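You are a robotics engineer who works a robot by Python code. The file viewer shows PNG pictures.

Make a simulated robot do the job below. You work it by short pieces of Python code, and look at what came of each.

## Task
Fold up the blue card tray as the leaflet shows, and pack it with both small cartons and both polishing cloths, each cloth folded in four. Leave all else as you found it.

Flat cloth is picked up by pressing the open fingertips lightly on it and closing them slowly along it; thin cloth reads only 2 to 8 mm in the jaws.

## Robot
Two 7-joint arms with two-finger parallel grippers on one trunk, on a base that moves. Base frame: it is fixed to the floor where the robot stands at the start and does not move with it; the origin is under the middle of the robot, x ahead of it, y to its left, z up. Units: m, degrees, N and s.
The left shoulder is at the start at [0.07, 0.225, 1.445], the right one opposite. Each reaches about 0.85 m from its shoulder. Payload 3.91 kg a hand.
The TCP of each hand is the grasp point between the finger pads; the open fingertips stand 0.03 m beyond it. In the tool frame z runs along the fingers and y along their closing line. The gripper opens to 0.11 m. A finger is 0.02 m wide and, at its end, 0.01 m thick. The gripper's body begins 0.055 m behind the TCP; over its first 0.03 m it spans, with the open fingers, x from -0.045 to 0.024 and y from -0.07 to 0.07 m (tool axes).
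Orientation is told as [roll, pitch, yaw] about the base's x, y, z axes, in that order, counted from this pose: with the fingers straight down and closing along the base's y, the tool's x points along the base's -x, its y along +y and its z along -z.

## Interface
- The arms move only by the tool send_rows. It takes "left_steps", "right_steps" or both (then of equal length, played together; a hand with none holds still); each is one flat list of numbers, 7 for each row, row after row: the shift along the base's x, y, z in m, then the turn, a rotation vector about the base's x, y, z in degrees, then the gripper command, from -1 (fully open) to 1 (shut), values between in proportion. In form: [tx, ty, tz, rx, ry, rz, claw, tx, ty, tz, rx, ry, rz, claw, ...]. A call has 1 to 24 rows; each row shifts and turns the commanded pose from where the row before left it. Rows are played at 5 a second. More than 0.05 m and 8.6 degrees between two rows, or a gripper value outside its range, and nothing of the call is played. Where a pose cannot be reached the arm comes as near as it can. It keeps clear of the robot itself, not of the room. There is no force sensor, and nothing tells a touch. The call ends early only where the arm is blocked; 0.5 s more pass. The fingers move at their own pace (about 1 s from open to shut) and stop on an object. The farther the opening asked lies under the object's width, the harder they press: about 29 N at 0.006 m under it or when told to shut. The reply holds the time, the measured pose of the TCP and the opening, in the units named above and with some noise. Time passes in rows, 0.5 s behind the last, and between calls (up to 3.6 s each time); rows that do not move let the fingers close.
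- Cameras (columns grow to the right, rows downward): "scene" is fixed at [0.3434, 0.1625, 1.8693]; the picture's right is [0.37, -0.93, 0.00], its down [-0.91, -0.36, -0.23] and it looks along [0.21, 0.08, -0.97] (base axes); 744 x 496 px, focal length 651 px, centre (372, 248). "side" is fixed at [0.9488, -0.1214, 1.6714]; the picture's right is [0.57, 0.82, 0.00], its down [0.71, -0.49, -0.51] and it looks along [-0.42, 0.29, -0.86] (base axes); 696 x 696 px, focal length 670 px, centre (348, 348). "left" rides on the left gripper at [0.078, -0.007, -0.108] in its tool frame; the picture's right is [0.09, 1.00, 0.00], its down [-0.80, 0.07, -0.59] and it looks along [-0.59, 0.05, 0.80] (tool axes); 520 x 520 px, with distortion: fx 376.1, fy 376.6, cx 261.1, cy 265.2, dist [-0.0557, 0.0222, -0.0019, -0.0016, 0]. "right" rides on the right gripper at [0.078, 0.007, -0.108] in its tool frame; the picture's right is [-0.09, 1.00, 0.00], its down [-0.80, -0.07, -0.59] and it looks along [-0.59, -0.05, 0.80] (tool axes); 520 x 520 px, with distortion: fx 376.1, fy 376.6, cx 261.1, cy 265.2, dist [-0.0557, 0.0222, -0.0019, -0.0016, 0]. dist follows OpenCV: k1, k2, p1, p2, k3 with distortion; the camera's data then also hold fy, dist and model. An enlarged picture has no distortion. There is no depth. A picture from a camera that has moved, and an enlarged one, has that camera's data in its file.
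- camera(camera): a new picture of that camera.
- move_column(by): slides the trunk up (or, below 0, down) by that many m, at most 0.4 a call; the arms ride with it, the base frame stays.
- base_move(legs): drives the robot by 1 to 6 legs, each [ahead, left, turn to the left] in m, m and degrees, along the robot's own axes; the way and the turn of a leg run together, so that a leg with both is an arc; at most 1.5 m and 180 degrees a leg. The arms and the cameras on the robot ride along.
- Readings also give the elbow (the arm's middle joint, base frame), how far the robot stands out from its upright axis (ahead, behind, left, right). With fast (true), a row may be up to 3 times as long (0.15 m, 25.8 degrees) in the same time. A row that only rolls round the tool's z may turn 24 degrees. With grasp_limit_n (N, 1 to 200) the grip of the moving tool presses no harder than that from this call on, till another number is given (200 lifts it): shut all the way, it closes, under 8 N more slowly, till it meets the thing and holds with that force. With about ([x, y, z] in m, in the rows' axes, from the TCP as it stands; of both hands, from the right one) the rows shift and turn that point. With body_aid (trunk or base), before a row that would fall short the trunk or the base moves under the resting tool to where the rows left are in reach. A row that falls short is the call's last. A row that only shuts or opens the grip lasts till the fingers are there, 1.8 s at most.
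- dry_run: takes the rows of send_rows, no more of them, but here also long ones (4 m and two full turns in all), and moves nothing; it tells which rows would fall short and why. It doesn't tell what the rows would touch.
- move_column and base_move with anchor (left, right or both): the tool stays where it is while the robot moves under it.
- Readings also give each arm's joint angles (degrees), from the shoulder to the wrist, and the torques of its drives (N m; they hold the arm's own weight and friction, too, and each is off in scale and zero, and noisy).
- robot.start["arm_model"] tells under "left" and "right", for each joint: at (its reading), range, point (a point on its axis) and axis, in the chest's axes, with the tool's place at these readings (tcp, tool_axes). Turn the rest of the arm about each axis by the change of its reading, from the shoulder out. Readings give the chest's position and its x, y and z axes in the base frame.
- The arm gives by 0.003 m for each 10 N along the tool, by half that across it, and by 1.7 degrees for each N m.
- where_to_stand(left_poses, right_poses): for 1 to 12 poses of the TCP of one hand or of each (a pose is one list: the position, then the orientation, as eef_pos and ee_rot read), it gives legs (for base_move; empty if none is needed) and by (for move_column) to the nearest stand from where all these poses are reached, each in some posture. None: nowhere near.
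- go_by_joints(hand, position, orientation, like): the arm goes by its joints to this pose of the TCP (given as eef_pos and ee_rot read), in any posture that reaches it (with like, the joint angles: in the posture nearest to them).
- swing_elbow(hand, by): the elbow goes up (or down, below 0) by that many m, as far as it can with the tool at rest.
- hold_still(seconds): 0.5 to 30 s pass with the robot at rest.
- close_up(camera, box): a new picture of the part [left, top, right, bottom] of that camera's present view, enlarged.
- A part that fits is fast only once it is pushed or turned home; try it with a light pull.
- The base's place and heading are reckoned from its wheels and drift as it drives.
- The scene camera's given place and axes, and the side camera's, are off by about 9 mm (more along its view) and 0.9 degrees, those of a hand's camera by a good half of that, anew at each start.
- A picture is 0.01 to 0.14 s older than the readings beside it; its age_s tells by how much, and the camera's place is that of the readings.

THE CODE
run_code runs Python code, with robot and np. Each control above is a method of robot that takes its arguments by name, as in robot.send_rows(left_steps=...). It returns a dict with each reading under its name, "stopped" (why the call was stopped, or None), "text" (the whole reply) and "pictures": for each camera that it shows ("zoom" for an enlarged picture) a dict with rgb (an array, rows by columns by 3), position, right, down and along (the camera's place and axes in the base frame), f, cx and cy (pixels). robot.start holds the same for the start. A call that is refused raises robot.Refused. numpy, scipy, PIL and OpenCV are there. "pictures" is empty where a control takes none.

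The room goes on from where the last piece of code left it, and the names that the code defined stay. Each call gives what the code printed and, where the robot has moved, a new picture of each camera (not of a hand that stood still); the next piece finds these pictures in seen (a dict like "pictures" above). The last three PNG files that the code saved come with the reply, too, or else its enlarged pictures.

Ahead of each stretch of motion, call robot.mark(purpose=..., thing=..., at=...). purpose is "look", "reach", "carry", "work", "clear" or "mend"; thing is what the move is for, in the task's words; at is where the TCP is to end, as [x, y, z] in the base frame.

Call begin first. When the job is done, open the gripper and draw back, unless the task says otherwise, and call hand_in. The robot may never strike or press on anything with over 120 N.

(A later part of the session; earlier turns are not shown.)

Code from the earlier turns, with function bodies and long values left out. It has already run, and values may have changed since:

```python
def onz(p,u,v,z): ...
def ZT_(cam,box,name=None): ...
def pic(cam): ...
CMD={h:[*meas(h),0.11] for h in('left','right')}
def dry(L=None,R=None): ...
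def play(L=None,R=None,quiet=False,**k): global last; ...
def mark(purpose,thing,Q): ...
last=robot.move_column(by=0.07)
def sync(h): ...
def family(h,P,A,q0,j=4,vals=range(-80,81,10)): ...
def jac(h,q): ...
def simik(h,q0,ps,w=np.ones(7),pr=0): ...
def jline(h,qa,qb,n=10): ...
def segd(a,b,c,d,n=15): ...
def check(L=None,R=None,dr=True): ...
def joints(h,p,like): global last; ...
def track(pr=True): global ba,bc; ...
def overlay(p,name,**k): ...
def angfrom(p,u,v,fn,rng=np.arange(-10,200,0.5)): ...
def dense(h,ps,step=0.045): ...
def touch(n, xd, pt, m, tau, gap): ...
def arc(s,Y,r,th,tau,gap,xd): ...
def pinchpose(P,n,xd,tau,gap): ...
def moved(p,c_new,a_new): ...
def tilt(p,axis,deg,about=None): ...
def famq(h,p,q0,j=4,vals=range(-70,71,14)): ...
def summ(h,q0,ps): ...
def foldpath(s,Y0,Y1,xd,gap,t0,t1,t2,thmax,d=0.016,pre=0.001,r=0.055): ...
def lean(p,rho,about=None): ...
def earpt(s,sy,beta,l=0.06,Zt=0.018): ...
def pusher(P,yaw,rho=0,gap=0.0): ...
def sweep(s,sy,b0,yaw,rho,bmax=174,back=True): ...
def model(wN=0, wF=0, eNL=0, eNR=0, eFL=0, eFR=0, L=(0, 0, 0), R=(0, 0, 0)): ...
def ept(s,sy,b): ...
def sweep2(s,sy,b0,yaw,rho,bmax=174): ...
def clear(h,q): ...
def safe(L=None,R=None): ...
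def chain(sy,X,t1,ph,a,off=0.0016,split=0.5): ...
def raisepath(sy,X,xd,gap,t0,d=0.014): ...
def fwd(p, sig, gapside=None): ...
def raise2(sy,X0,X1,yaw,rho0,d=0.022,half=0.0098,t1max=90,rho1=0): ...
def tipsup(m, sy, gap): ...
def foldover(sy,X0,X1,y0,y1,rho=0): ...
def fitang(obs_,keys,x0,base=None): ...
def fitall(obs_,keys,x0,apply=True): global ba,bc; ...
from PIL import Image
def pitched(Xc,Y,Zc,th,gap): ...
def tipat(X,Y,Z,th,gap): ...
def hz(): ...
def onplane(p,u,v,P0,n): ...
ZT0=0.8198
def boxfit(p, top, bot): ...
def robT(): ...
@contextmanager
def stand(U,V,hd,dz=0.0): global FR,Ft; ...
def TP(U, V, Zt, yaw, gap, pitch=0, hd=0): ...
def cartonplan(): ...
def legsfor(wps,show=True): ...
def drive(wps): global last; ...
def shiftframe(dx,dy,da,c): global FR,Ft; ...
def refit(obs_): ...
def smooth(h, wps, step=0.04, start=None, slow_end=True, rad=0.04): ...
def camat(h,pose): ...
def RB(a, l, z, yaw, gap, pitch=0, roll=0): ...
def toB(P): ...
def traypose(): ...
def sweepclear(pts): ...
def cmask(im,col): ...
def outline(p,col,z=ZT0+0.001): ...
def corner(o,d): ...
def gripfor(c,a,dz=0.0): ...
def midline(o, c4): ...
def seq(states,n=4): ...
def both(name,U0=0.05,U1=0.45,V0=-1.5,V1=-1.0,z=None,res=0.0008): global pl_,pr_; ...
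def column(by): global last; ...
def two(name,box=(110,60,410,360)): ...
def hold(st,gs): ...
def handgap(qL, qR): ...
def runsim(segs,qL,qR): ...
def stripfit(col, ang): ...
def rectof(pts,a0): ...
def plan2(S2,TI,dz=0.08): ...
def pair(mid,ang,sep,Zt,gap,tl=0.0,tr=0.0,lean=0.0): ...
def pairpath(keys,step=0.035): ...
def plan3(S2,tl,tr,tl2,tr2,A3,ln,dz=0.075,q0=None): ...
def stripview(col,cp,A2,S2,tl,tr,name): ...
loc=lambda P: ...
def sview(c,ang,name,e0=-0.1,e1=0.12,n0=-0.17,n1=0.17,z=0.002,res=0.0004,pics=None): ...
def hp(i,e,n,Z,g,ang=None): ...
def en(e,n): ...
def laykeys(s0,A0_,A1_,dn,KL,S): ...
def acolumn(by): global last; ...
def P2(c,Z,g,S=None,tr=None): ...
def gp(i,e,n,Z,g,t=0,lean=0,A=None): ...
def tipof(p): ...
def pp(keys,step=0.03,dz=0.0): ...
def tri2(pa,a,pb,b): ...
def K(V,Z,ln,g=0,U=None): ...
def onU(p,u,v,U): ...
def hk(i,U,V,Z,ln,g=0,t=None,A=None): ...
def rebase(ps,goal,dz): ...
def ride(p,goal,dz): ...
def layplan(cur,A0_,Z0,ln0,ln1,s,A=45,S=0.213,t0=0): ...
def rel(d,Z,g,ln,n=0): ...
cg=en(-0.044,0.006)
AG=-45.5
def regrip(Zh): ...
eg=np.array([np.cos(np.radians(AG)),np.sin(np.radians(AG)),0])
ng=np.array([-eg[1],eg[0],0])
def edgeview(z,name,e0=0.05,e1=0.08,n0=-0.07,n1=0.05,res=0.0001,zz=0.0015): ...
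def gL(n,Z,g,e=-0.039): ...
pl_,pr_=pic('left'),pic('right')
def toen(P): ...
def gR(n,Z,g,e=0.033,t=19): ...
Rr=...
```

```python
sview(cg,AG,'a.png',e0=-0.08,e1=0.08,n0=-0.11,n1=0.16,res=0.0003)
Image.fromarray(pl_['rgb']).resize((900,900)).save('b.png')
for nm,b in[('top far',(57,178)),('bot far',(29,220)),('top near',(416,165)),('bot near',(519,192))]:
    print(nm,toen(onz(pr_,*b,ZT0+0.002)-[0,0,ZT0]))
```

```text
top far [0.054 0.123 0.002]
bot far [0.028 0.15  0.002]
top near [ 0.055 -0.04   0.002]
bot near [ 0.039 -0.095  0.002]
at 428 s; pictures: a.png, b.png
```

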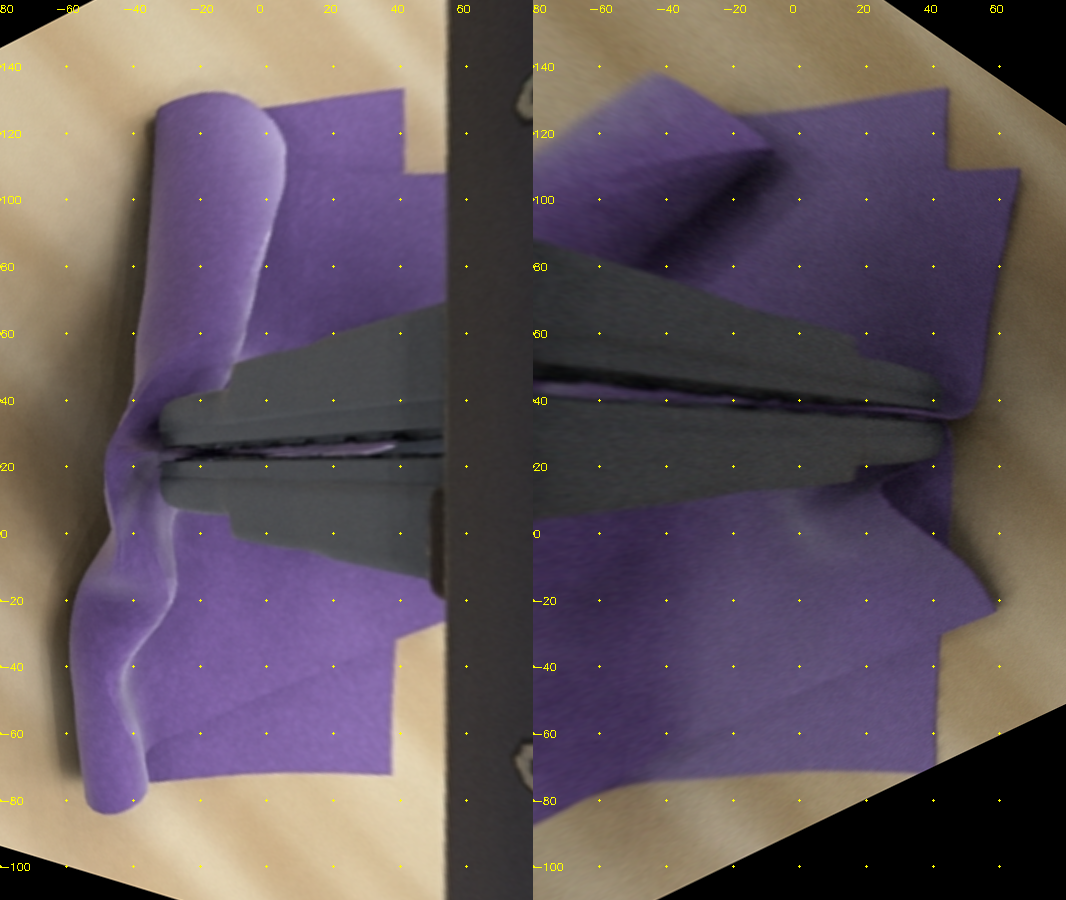

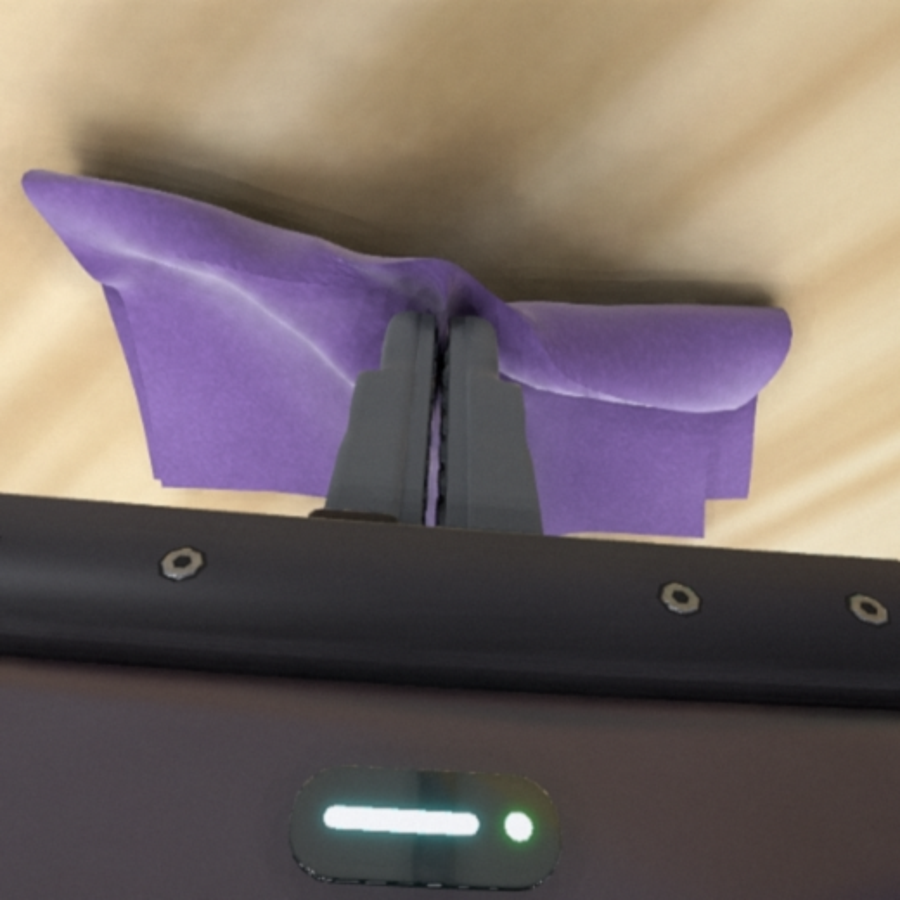

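```python
def seqA(t,e1,e2_,tl=0):
    zc=0.0097*np.sin(np.radians(t))/np.cos(np.radians(t))*np.cos(np.radians(t))  # centre above the low corner
    R=[gR(0.034,0.0075,0.009,0.034,19),gR(0.034,0.009,0.009,0.028,(19+t)/2),gR(0.034,zc+0.004,0.009,e1,t),gR(0.034,zc+0.0008,0.009,e1,t)]
    R+=[gR(0.034,zc+0.0008,g,e1,t) for g in(0.015,0.022,0.029,0.036,0.043,0.05,0.057,0.057,0.057)]
    L=[gp(0,-0.042,0.023,0.047,0,tl*min(1,(i+1)/3),0) for i in range(len(R))]
    return L,R
for t,tl in[(25,0),(22,4),(27,0)]:
    L,R=seqA(t,0.02,0.028,tl);runsim([('a %d %d'%(t,tl),(L,R))],last['left_joint angles'],last['right_joint angles']);dry(L,R)
```

```text
a 25 0 gap 0.033 cam [np.int64(0), np.int64(0)]
  L q0 [  80    0 -125   42  -58   17    6] end [  79   -1 -125   41  -58   18    5] J2 -1..-1 J6 18..18 J5 -58..-58 margin 22 clear 0.21 step 1
  R q0 [ 15  -7 -19  70 -16 -67  -9] end [ 14  -7 -18  69 -17 -60 -10] J2 -7..-7 J6 -67..-60 J5 -17..-16 margin 16 clear 0.25 step 4
every row is in reach
a 22 4 gap 0.032 cam [np.int64(0), np.int64(0)]
  L q0 [  80    0 -125   42  -58   17    6] end [  78   -2 -126   36  -58   24    3] J2 -2..-1 J6 20..24 J5 -58..-58 margin 21 clear 0.20 step 3
  R q0 [ 15  -7 -19  70 -16 -67  -9] end [ 16  -8 -19  67 -16 -63 -10] J2 -8..-7 J6 -67..-63 J5 -16..-16 margin 15 clear 0.25 step 2
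every row is in reach
a 27 0 gap 0.033 cam [np.int64(0), np.int64(0)]
  L q0 [  80    0 -125   42  -58   17    6] end [  79   -1 -125   41  -58   18    5] J2 -1..-1 J6 18..18 J5 -58..-58 margin 22 clear 0.21 step 1
  R q0 [ 15  -7 -19  70 -16 -67  -9] end [ 13  -7 -17  70 -18 -58 -10] J2 -7..-7 J6 -67..-58 J5 -18..-16 margin 16 clear 0.25 step 5
every row is in reach
at 428 s; pictures: scene, side
```

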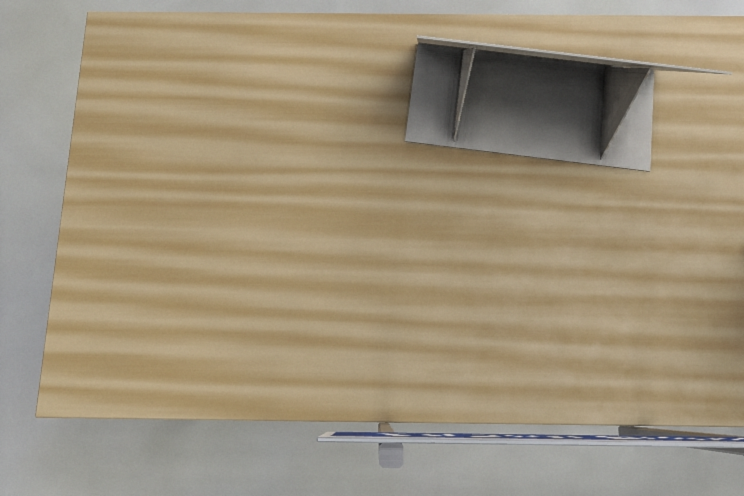

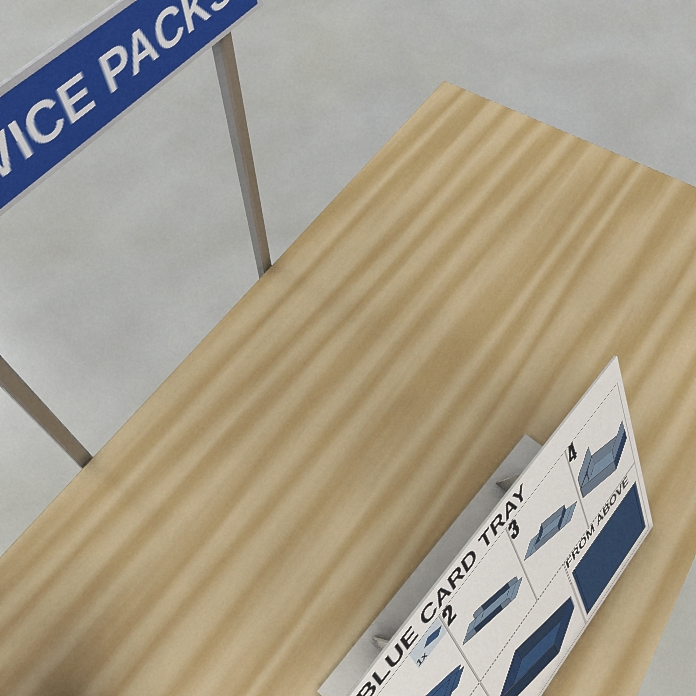

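```python
t=22;zc=0.01*np.sin(np.radians(t))
p0=gR(0.034,0.007,0,0.034,19)
R=[p0,[p0[0],p0[1],0.011],gR(0.034,0.009,0.011,0.027,20.5),gR(0.034,zc+0.004,0.011,0.021,t),gR(0.034,zc+0.0008,0.011,0.0205,t)]
R+=[gR(0.034,zc+0.0006,g,0.0205,t) for g in(0.017,0.024,0.031,0.038,0.045,0.052,0.058,0.058)]
print(min(handgap(np.array(last['left_joint angles']),q) for q in simik('right',last['right_joint angles'],R)));safe(None,R)
mark('mend','purple polishing cloth',R[-1][0]);play(None,R)
sview(cg,AG,'a.png',e0=-0.08,e1=0.08,n0=-0.11,n1=0.16,res=0.0003)
Image.fromarray(ZT_('right',[110,110,410,350])['rgb']).resize((1000,800),Image.LANCZOS).point(lambda v:min(255,int(v*1.7))).save('b.png')
```

```text
0.023871831131894856
right n 13 clear 0.252 table 0.148 end q [ 16.  -8. -19.  67. -16. -63. -10.] elbow [ 0.45 -1.63  1.08] margin [ 81.  15. 128.  65.  68.  48. 162.] maxstep 2.0 cam []
t 431.4
left pos [ 0.1991 -1.2061  0.8961] err mm [ 0.9  0.2 -0.7] rot err [ 0.1  0.2 -0.1] gap 0.002 q [79.7, -0.5, -124.9, 41.9, -57.8, 16.9, 6.1] tq [20.17, 0.28, 4.3, -2.33, -0.08, -0.07, 0.03] elbow [ 0.064 -1.429  1.299]
right pos [ 0.2571 -1.2506  0.8534] err mm [-0.6  0.6  1.4] rot err [ 0.2 -0.2  0.1] gap 0.0573 q [15.1, -7.4, -19.3, 68.2, -16.2, -63.6, -9.5] tq [9.5, -4.71, 0.48, 5.89, -0.24, -0.07, 0.1] elbow [ 0.446 -1.632  1.083]
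at 431 s; pictures: scene, right, side, a.png, b.png
```

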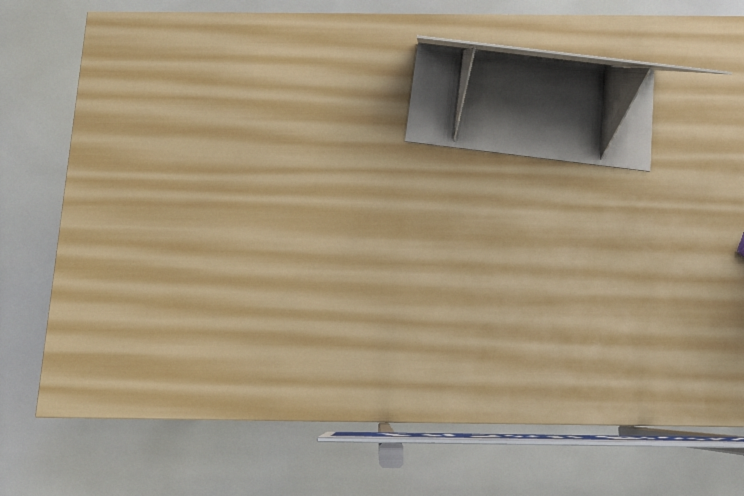

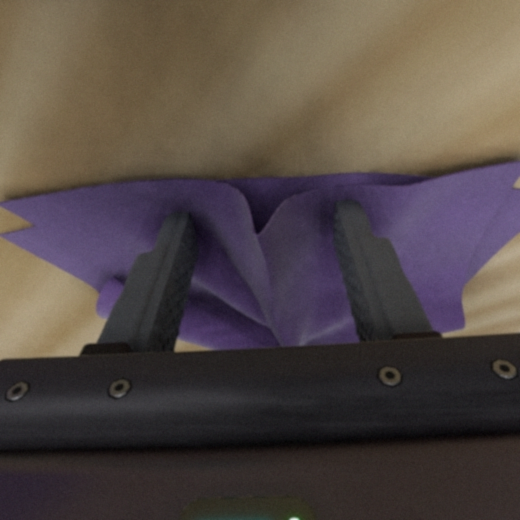

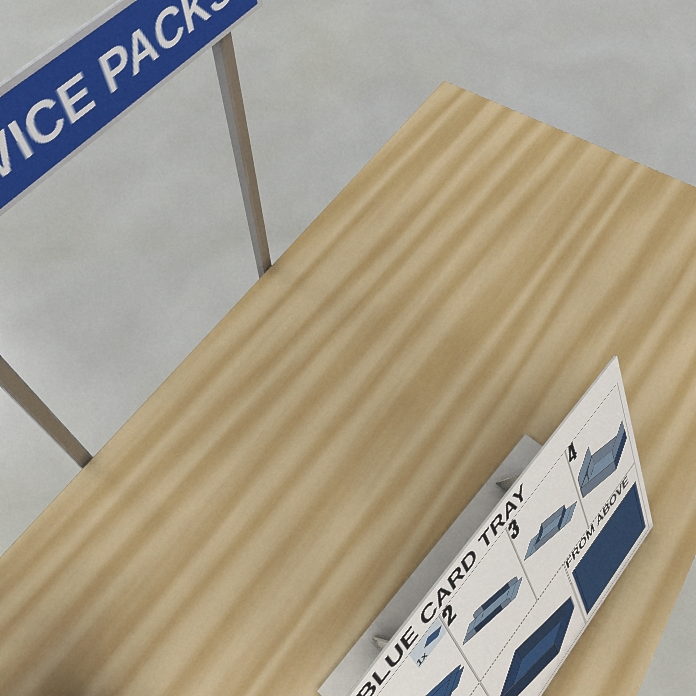

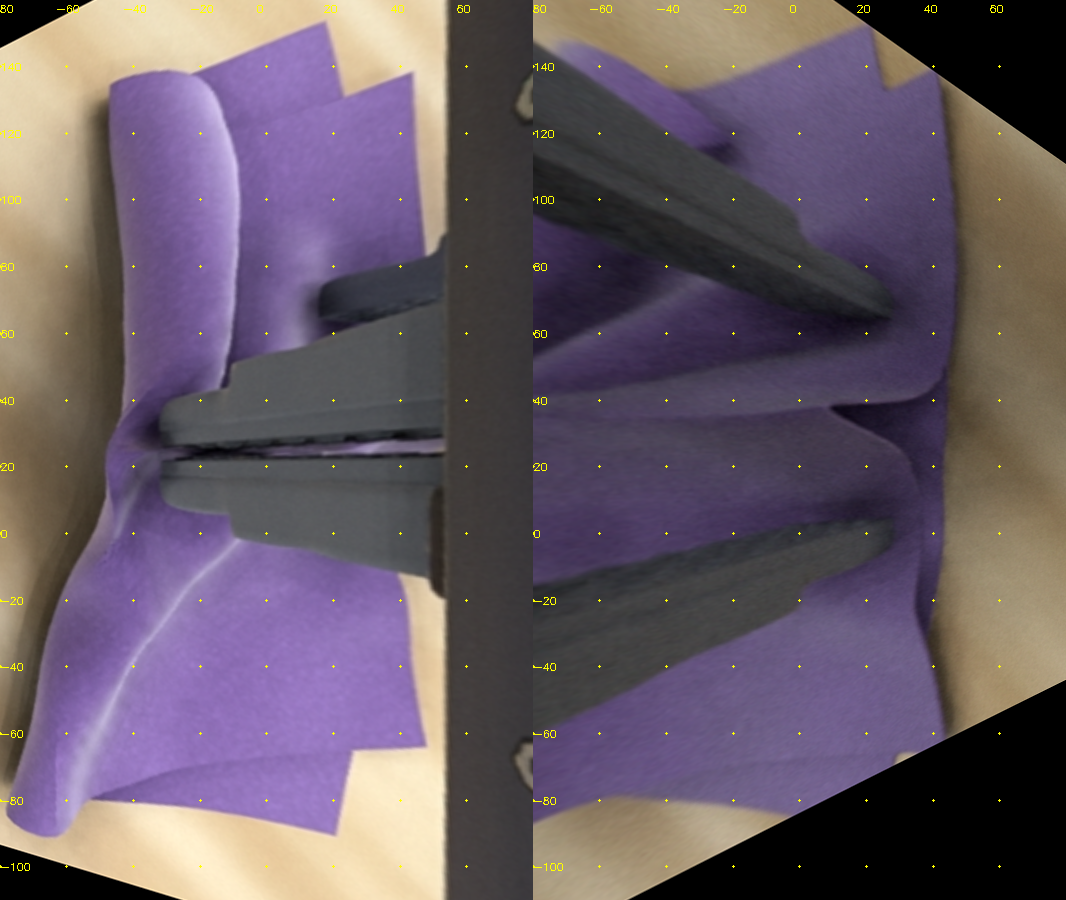

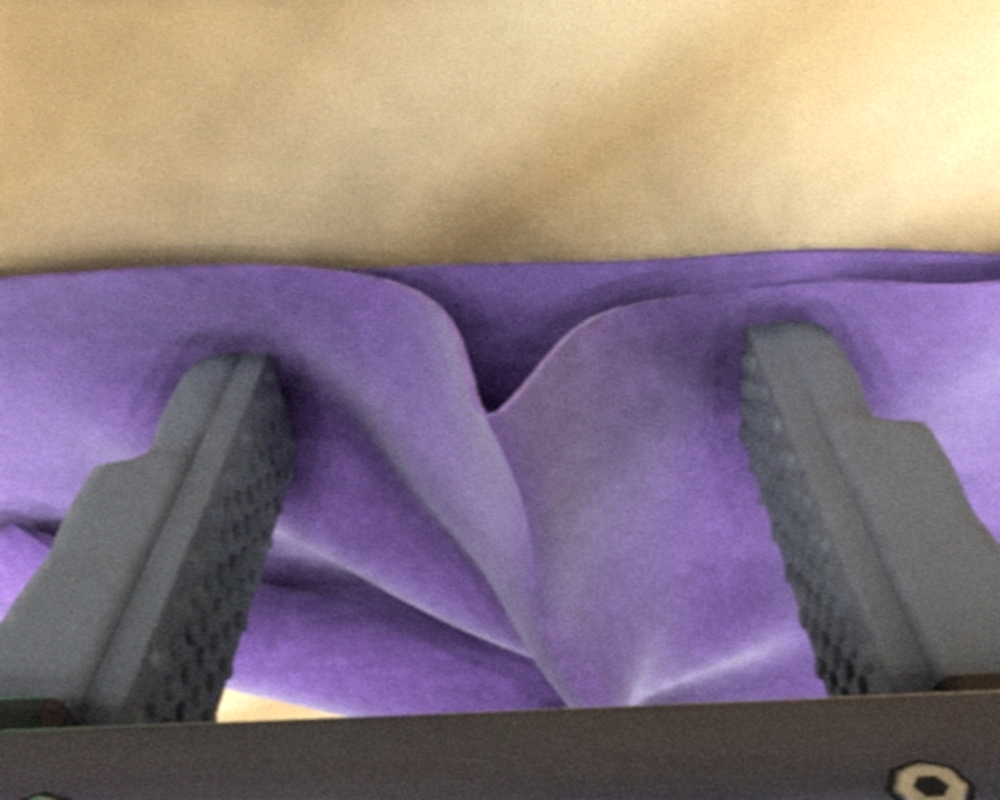

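```python
N=9;f=(np.arange(N)+1)/N;fs=3*f*f-2*f**3
L=[gL(0.023+(0.004-0.023)*s,0.047*(1-s)+0.0003*s,0,-0.042+0.002*s) for s in fs]
R=[gR(0.034+(0.010-0.034)*s,0.01*np.sin(np.radians(22-6*s))+0.0006,0.058+0.022*s,0.0205+0.018*s,22-6*s) for s in fs]
zr=0.01*np.sin(np.radians(16))+0.0006
L+=[gL(0.004,0.0003,g,-0.04) for g in(0.008,0.016,0.024,0.032,0.04,0.047,0.047,0.047)]
R+=[gR(0.010,zr,g,0.0385,16) for g in(0.084,0.088,0.092,0.096,0.10,0.104,0.104,0.104)]
runsim([('x',(L,R))],last['left_joint angles'],last['right_joint angles']);safe(L,R);mark('mend','purple polishing cloth',R[-1][0]);play(L,R)
sview(cg,AG,'a.png',e0=-0.09,e1=0.09,n0=-0.15,n1=0.16,res=0.00035)
```

```text
x gap 0.015 cam [np.int64(0), np.int64(0)]
  L q0 [  80    0 -125   42  -58   17    6] end [  74   -1 -127   38  -53   16    5] J2 -1..-0 J6 16..18 J5 -57..-53 margin 20 clear 0.21 step 1
  R q0 [ 15  -7 -19  68 -16 -64 -10] end [ 14  -7 -23  70 -14 -70  -8] J2 -8..-7 J6 -70..-63 J5 -16..-14 margin 15 clear 0.25 step 1
left n 17 clear 0.211 table 0.160 end q [  74.   -1. -127.   38.  -53.   16.    5.] elbow [ 0.07 -1.43  1.27] margin [ 91.  22.  20.  36.  27.  97. 167.] maxstep 1.0 cam []
right n 17 clear 0.253 table 0.148 end q [ 14.  -7. -23.  70. -14. -70.  -8.] elbow [ 0.45 -1.63  1.08] margin [ 80.  15. 124.  65.  68.  45. 162.] maxstep 1.0 cam []
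t 436.0
left pos [ 0.1862 -1.2204  0.8515] err mm [0.3 0.7 1.4] rot err [ 0.1 -0.   0. ] gap 0.0465 q [74.4, 0.1, -125.8, 39.7, -53.8, 14.9, 5.1] tq [16.92, -0.46, 3.7, -1.47, -0.07, 0.1, 0.07] elbow [ 0.061 -1.435  1.273]
right pos [ 0.2513 -1.2784  0.8533] err mm [0.3 0.3 1.3] rot err [0.1 0.1 0. ] gap 0.1037 q [13.8, -7.2, -23.2, 70.8, -14.0, -70.5, -7.5] tq [8.88, -4.85, 0.16, 6.01, -0.24, -0.11, 0.11] elbow [ 0.446 -1.639  1.081]
at 436 s; pictures: scene, right, left, side, a.png
```

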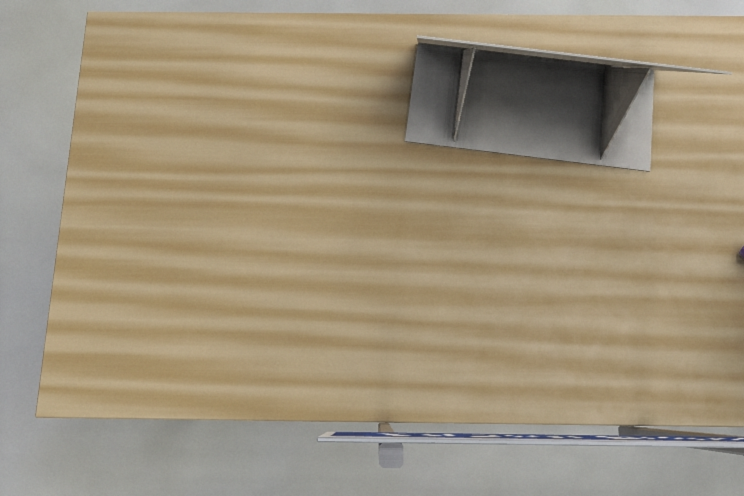

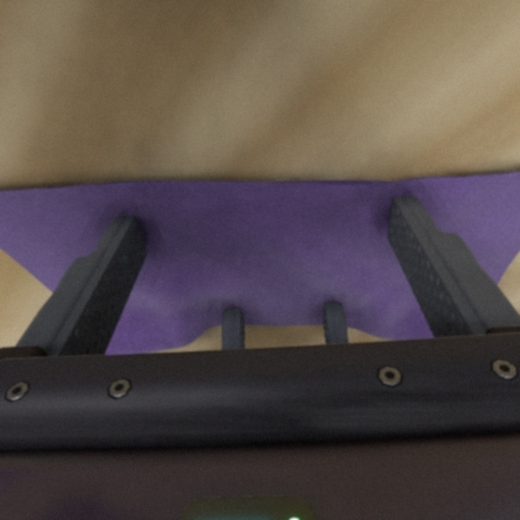

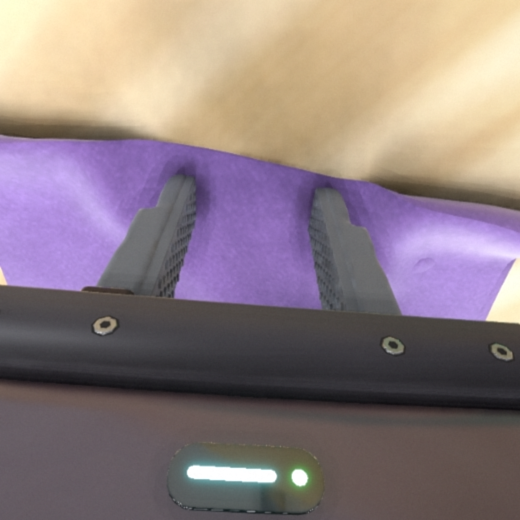

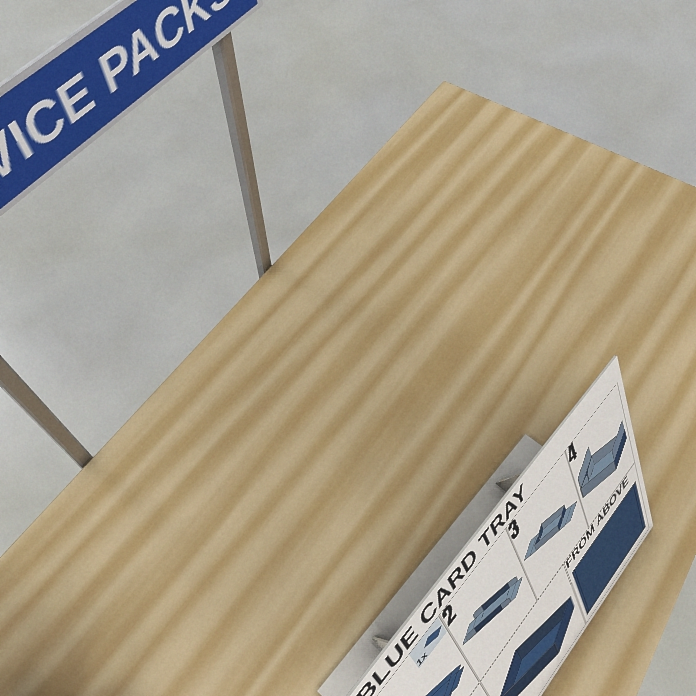

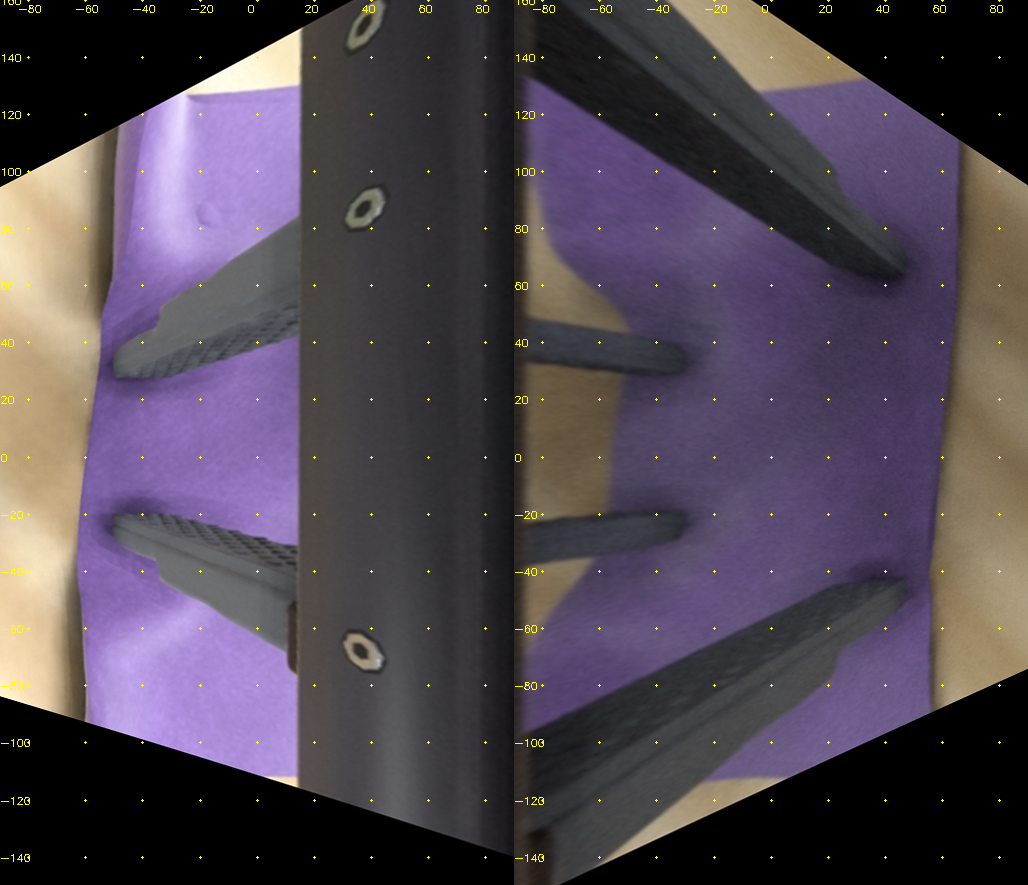

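```python
L=[gL(n,Z,g,e) for e,n,Z,g in[(-0.04,0.004,0.005,0.047),(-0.039,0.005,0.009,0.06),(-0.038,0.006,0.010,0.08),(-0.039,0.006,0.010,0.102),(-0.041,0.006,0.009,0.102),(-0.044,0.006,0.006,0.102),(-0.045,0.006,0.003,0.102),(-0.045,0.006,0.0,0.102)]]
runsim([('x',(L,[CMD['right']]*len(L)))],last['left_joint angles'],last['right_joint angles']);safe(L,None);mark('reach','purple polishing cloth',L[-1][0]);play(L,None)
sview(cg,AG,'a.png',e0=-0.09,e1=0.09,n0=-0.15,n1=0.16,res=0.00035)
```

```text
x gap 0.015 cam [np.int64(0), np.int64(0)]
  L q0 [  74    0 -126   40  -54   15    5] end [  73   -2 -127   35  -54   18    3] J2 -2..0 J6 16..18 J5 -55..-54 margin 20 clear 0.21 step 2
  R q0 [ 14  -7 -23  71 -14 -70  -8] end [ 15  -7 -23  69 -14 -70  -8] J2 -7..-7 J6 -70..-70 J5 -14..-14 margin 16 clear 0.27 step 1
left n 8 clear 0.210 table 0.160 end q [  73.   -2. -127.   35.  -54.   18.    3.] elbow [ 0.07 -1.44  1.27] margin [ 95.  21.  20.  33.  29.  97. 167.] maxstep 2.0 cam []
t 438.0
left pos [ 0.1852 -1.2151  0.8514] err mm [1.3 1.  1.6] rot err [0.1 0.1 0. ] gap 0.1015 q [73.8, -1.2, -126.5, 36.6, -54.0, 16.6, 4.0] tq [16.74, -0.42, 2.65, -2.22, 0.09, -0.17, 0.0] elbow [ 0.067 -1.437  1.27 ]
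right pos [ 0.2514 -1.2787  0.8534] err mm [0.4 0.1 1.4] rot err [0.1 0.1 0. ] gap 0.1037 q [13.7, -7.2, -23.2, 70.8, -14.0, -70.5, -7.5] tq [9.56, -5.03, 0.02, 5.71, -0.15, -0.09, 0.11] elbow [ 0.446 -1.639  1.081]
at 438 s; pictures: scene, left, side, a.png
```

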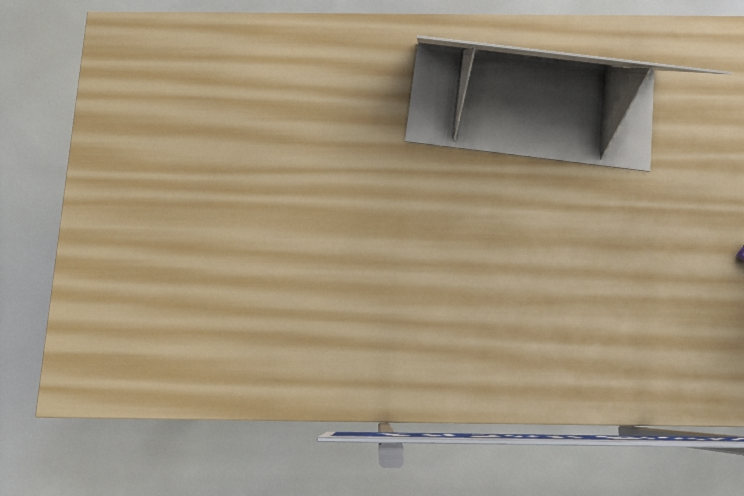

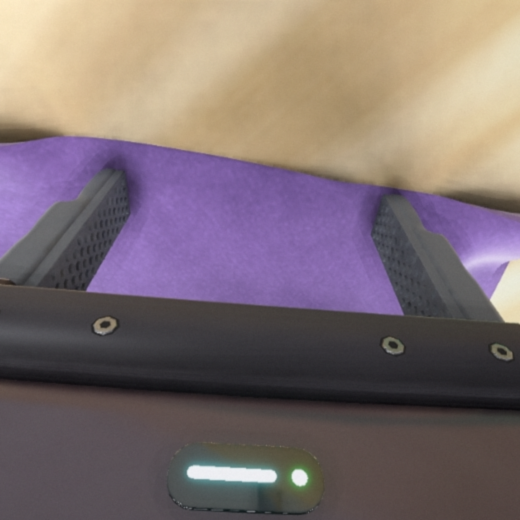

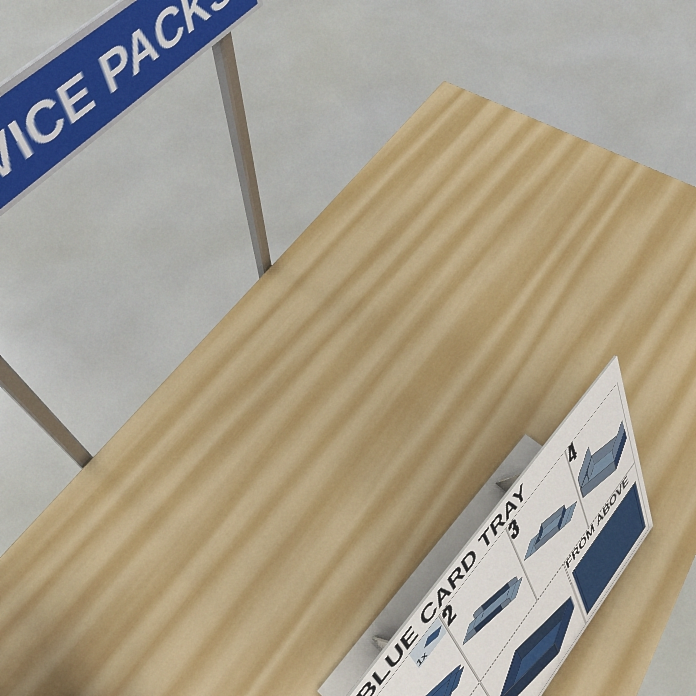

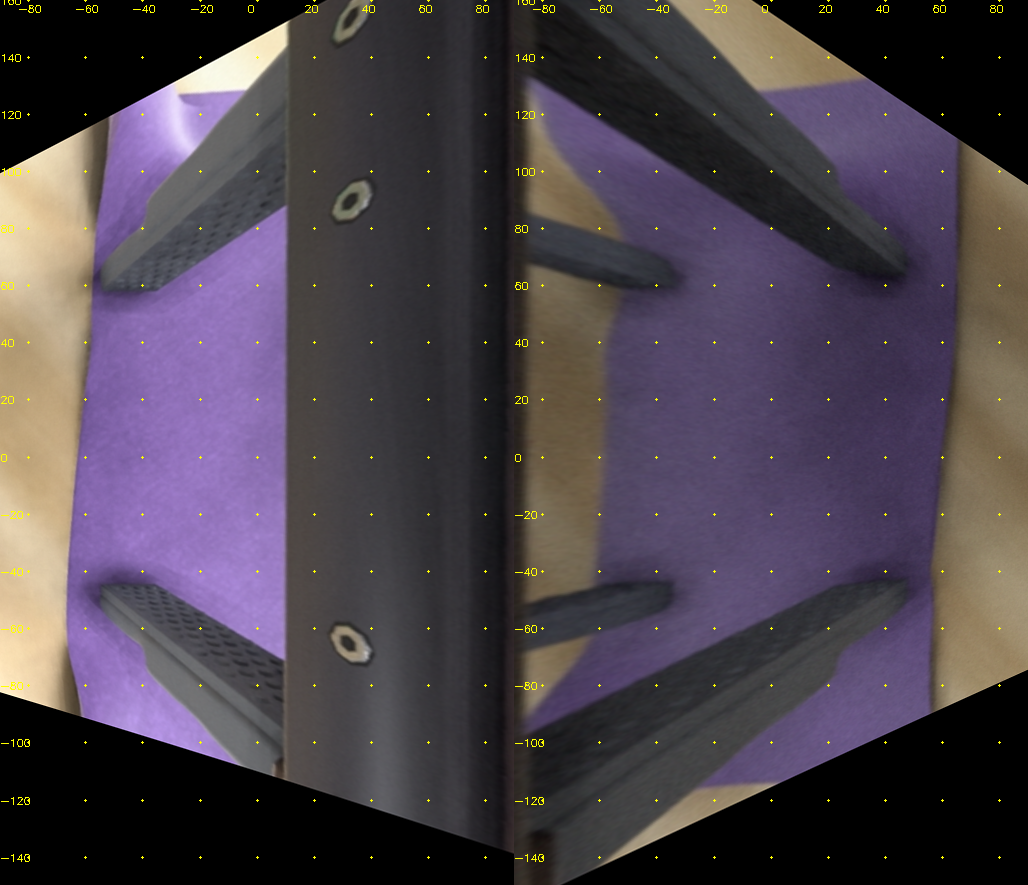

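```python
st=[CMD['left'],CMD['right']];mark('work','purple polishing cloth',st[1][0])
play(*hold(st,[0.097,0.091,0.085,0.079,0.079]))
Image.fromarray(ZT_('right',[110,130,410,350])['rgb']).resize((1040,763),Image.LANCZOS).point(lambda v:min(255,int(v*1.7))).save('a.png')
```

```text
t 440.6
left pos [ 0.1851 -1.2147  0.8515] err mm [1.2 1.4 1.7] rot err [0.1 0.1 0. ] gap 0.0792 q [73.8, -1.4, -126.5, 36.2, -54.1, 16.7, 4.0] tq [16.97, -0.87, 3.26, -2.05, 0.07, -0.08, 0.03] elbow [ 0.068 -1.437  1.269]
right pos [ 0.2512 -1.2781  0.8533] err mm [0.2 0.6 1.3] rot err [ 0.1  0.1 -0.1] gap 0.0785 q [13.8, -7.3, -23.1, 70.7, -14.0, -70.4, -7.5] tq [9.18, -4.59, 0.3, 6.02, -0.15, -0.04, 0.12] elbow [ 0.446 -1.639  1.081]
at 441 s; pictures: scene, right, left, side, a.png
```

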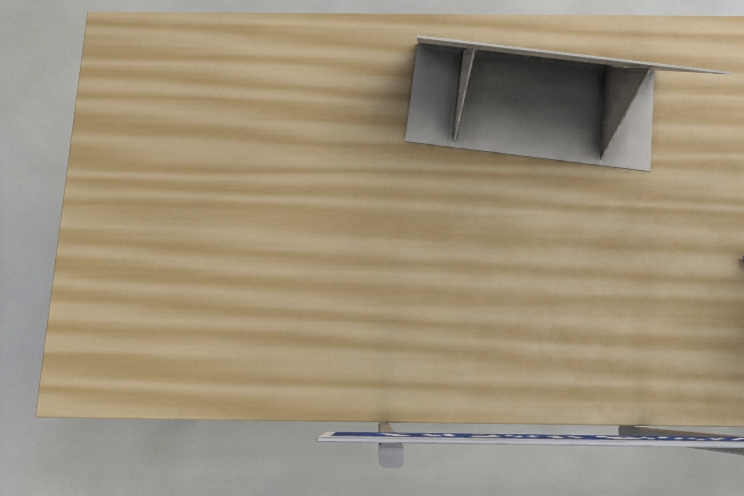

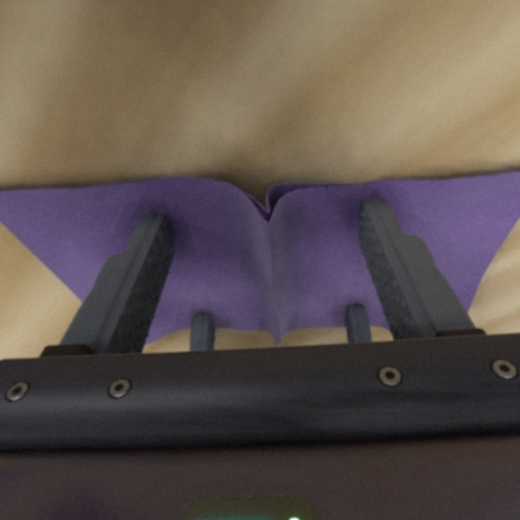

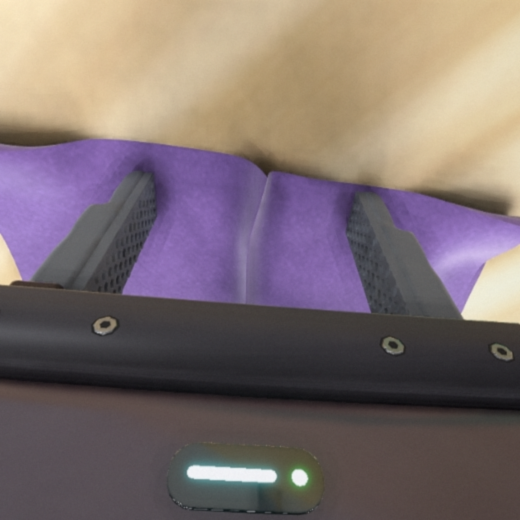

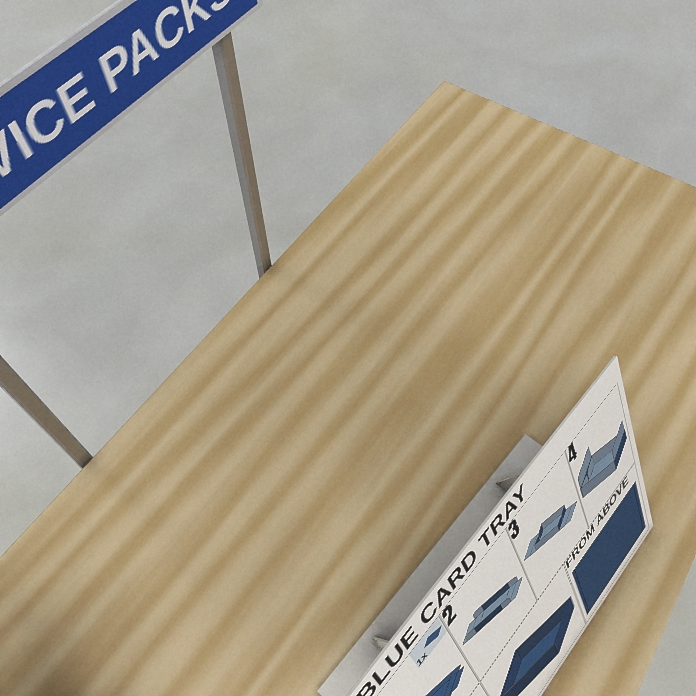

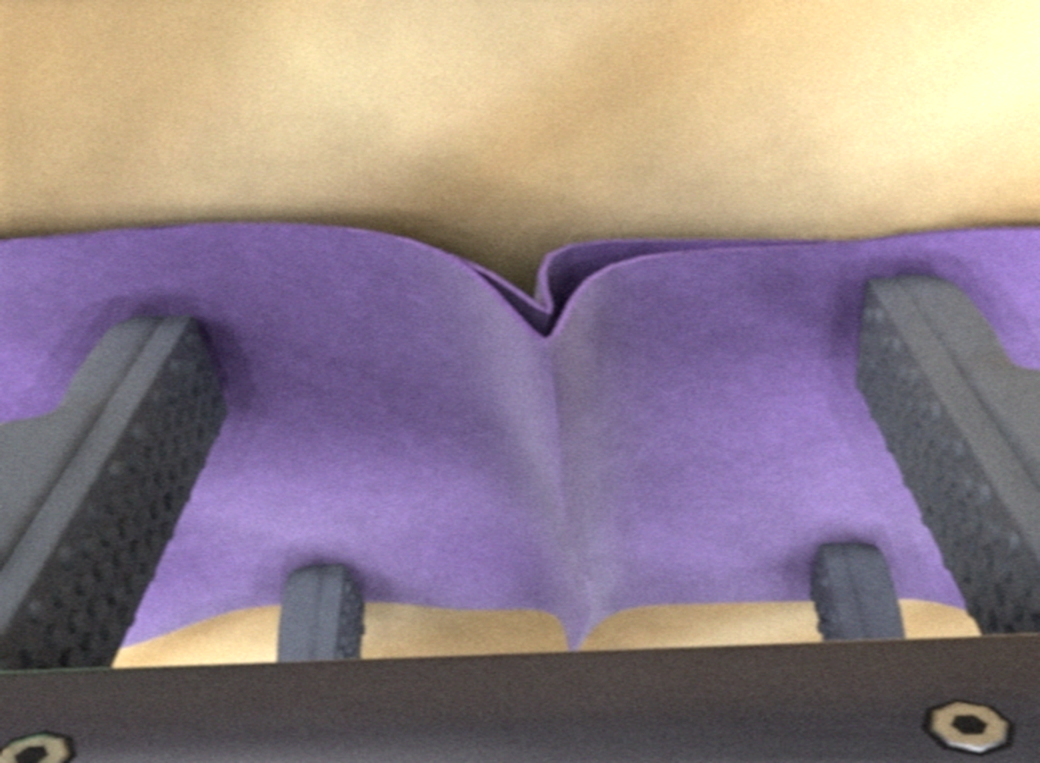

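```python
play(*hold(st,[0.073,0.067,0.061,0.055,0.055]))
Image.fromarray(ZT_('right',[150,150,380,350])['rgb']).resize((920,800),Image.LANCZOS).point(lambda v:min(255,int(v*1.7))).save('a.png');Image.fromarray(ZT_('left',[150,110,380,310])['rgb']).resize((920,800),Image.LANCZOS).point(lambda v:min(255,int(v*1.4))).save('b.png')
```

```text
t 448.4
left pos [ 0.1852 -1.2148  0.8515] err mm [1.3 1.2 1.7] rot err [ 0.   0.  -0.3] gap 0.0546 q [73.7, -1.3, -126.5, 36.1, -54.1, 16.8, 3.5] tq [17.13, -0.52, 3.18, -1.89, 0.09, 0.01, 0.06] elbow [ 0.068 -1.437  1.269]
right pos [ 0.251  -1.2786  0.8533] err mm [-0.   0.1  1.3] rot err [ 0.2 -0.1 -0.1] gap 0.0549 q [13.9, -7.2, -23.4, 70.7, -13.9, -70.5, -7.4] tq [9.37, -5.11, -0.11, 6.02, -0.2, 0.07, 0.12] elbow [ 0.446 -1.639  1.081]
at 448 s; pictures: scene, right, left, side, a.png, b.png
```

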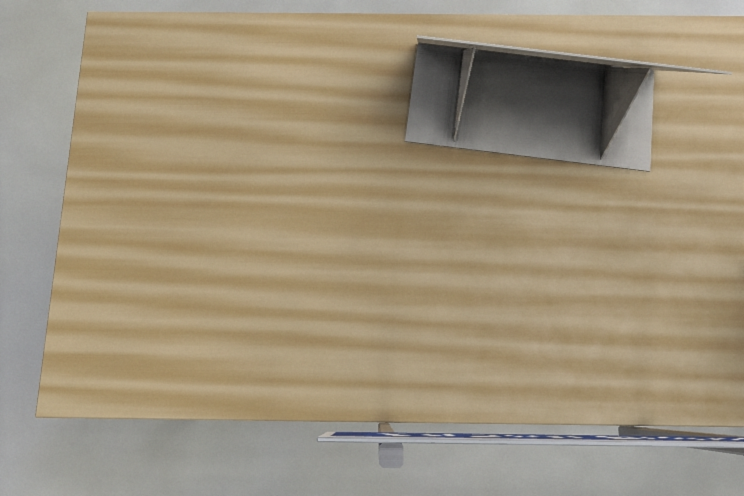

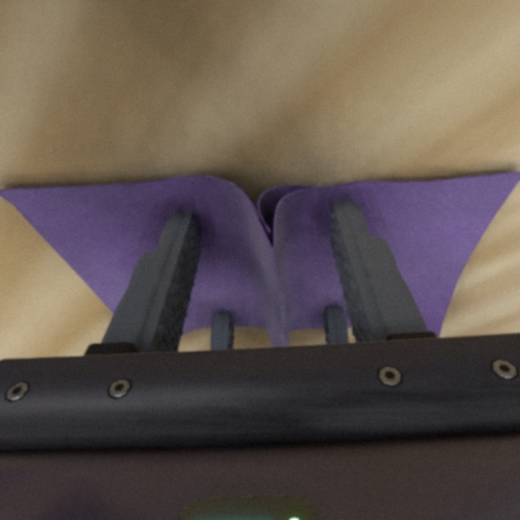

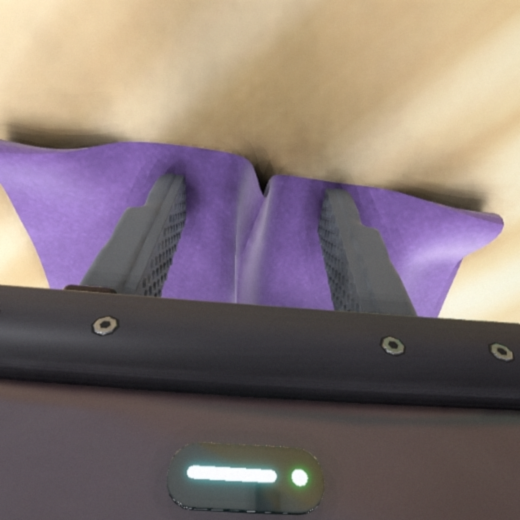

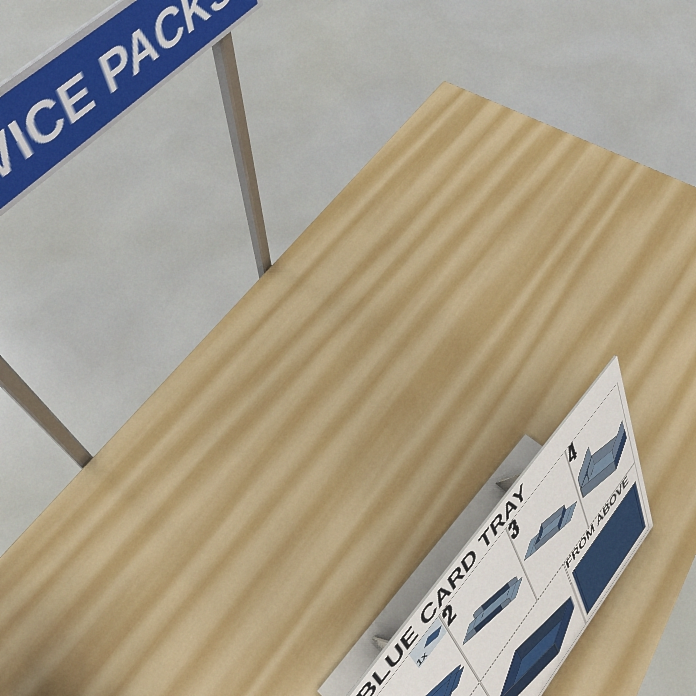

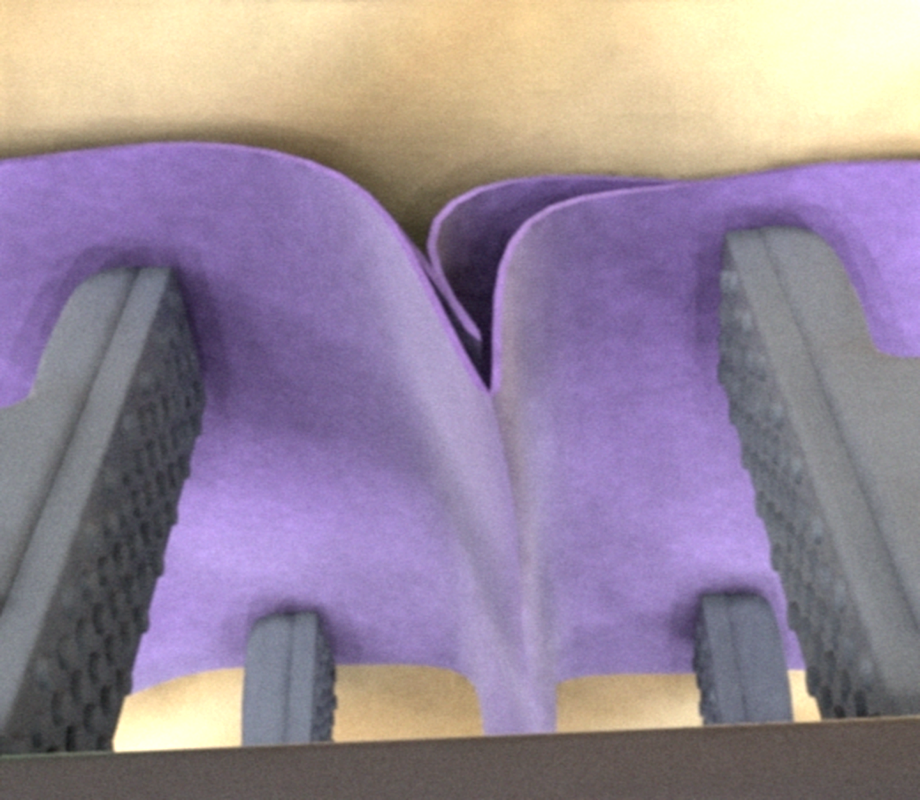

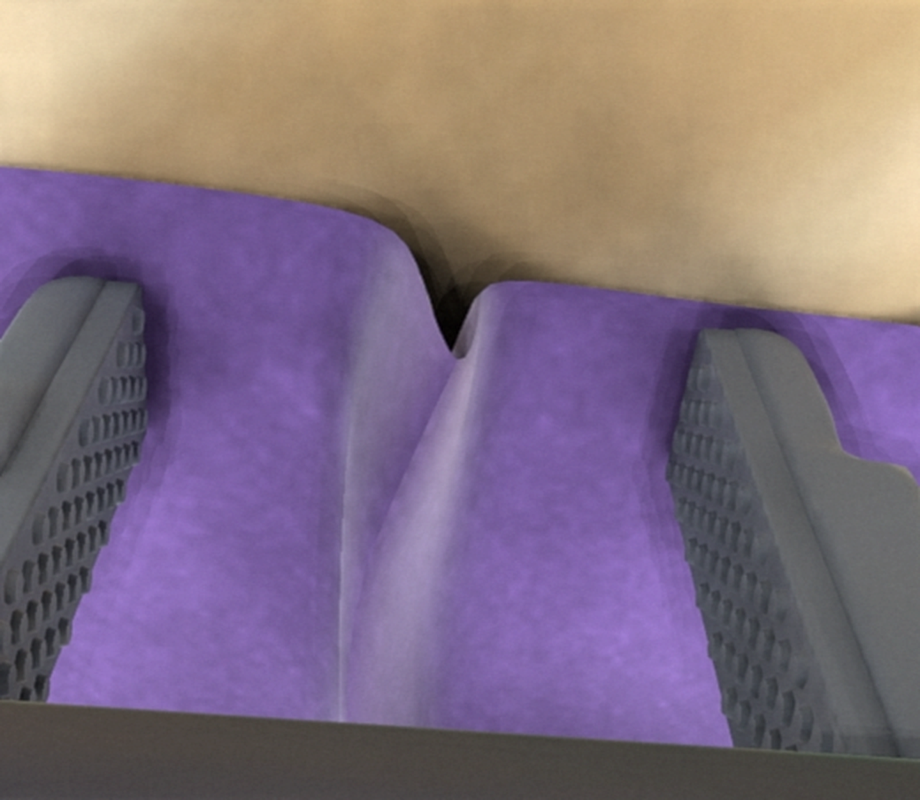

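```python
ks=[(0.003,0.055,0.1),(0.007,0.055,0.5),(0.008,0.047,0.9),(0.008,0.037,1),(0.008,0.027,1),(0.008,0.017,1),(0.008,0.008,1),(0.008,0,1),(0.008,0,1),(0.008,0,1)]
L=[gL(0.006+0.002*f,Z,g,-0.045-0.001*f) for Z,g,f in ks];R=[gR(0.010-0.002*f,Z+0.0028-0.002*f,g,0.0385+0.009*f,16-2.5*f) for Z,g,f in ks]
runsim([('x',(L,R))],last['left_joint angles'],last['right_joint angles']);safe(L,R);mark('work','purple polishing cloth',R[-1][0]);play(L,R)
two('a.png',(130,100,390,340))
```

```text
x gap 0.021 cam [np.int64(0), np.int64(0)]
  L q0 [  74   -1 -126   36  -54   17    4] end [  74   -1 -126   36  -55   18    3] J2 -1..-1 J6 17..18 J5 -55..-54 margin 20 clear 0.21 step 1
  R q0 [ 14  -7 -23  71 -14 -70  -7] end [ 14  -7 -24  71 -14 -74  -7] J2 -8..-7 J6 -74..-71 J5 -14..-14 margin 15 clear 0.27 step 2
left n 10 clear 0.209 table 0.163 end q [  74.   -1. -126.   36.  -55.   18.    3.] elbow [ 0.07 -1.44  1.27] margin [ 96.  22.  20.  33.  29.  97. 169.] maxstep 1.0 cam []
right n 10 clear 0.273 table 0.157 end q [ 14.  -7. -24.  71. -14. -74.  -7.] elbow [ 0.45 -1.64  1.08] margin [ 80.  15. 123.  68.  70.  41. 165.] maxstep 2.0 cam []
t 452.5
left pos [ 0.185  -1.2138  0.8575] err mm [ 0.4  0.2 -0.3] rot err [ 0.   0.4 -0.3] gap 0.0032 q [74.7, -0.8, -126.0, 37.7, -55.0, 16.1, 3.8] tq [19.66, -0.5, 4.23, -2.15, -0.09, 0.05, -0.03] elbow [ 0.066 -1.435  1.274]
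right pos [ 0.2551 -1.2854  0.8577] err mm [-0.   0.2 -0.1] rot err [ 0.  -0.  -0.1] gap 0.0034 q [13.5, -7.1, -23.7, 72.3, -13.9, -74.1, -7.0] tq [11.07, -5.84, 0.19, 7.54, -0.2, 0.17, 0.1] elbow [ 0.447 -1.64   1.08 ]
at 452 s; pictures: scene, right, left, side, a.png
```

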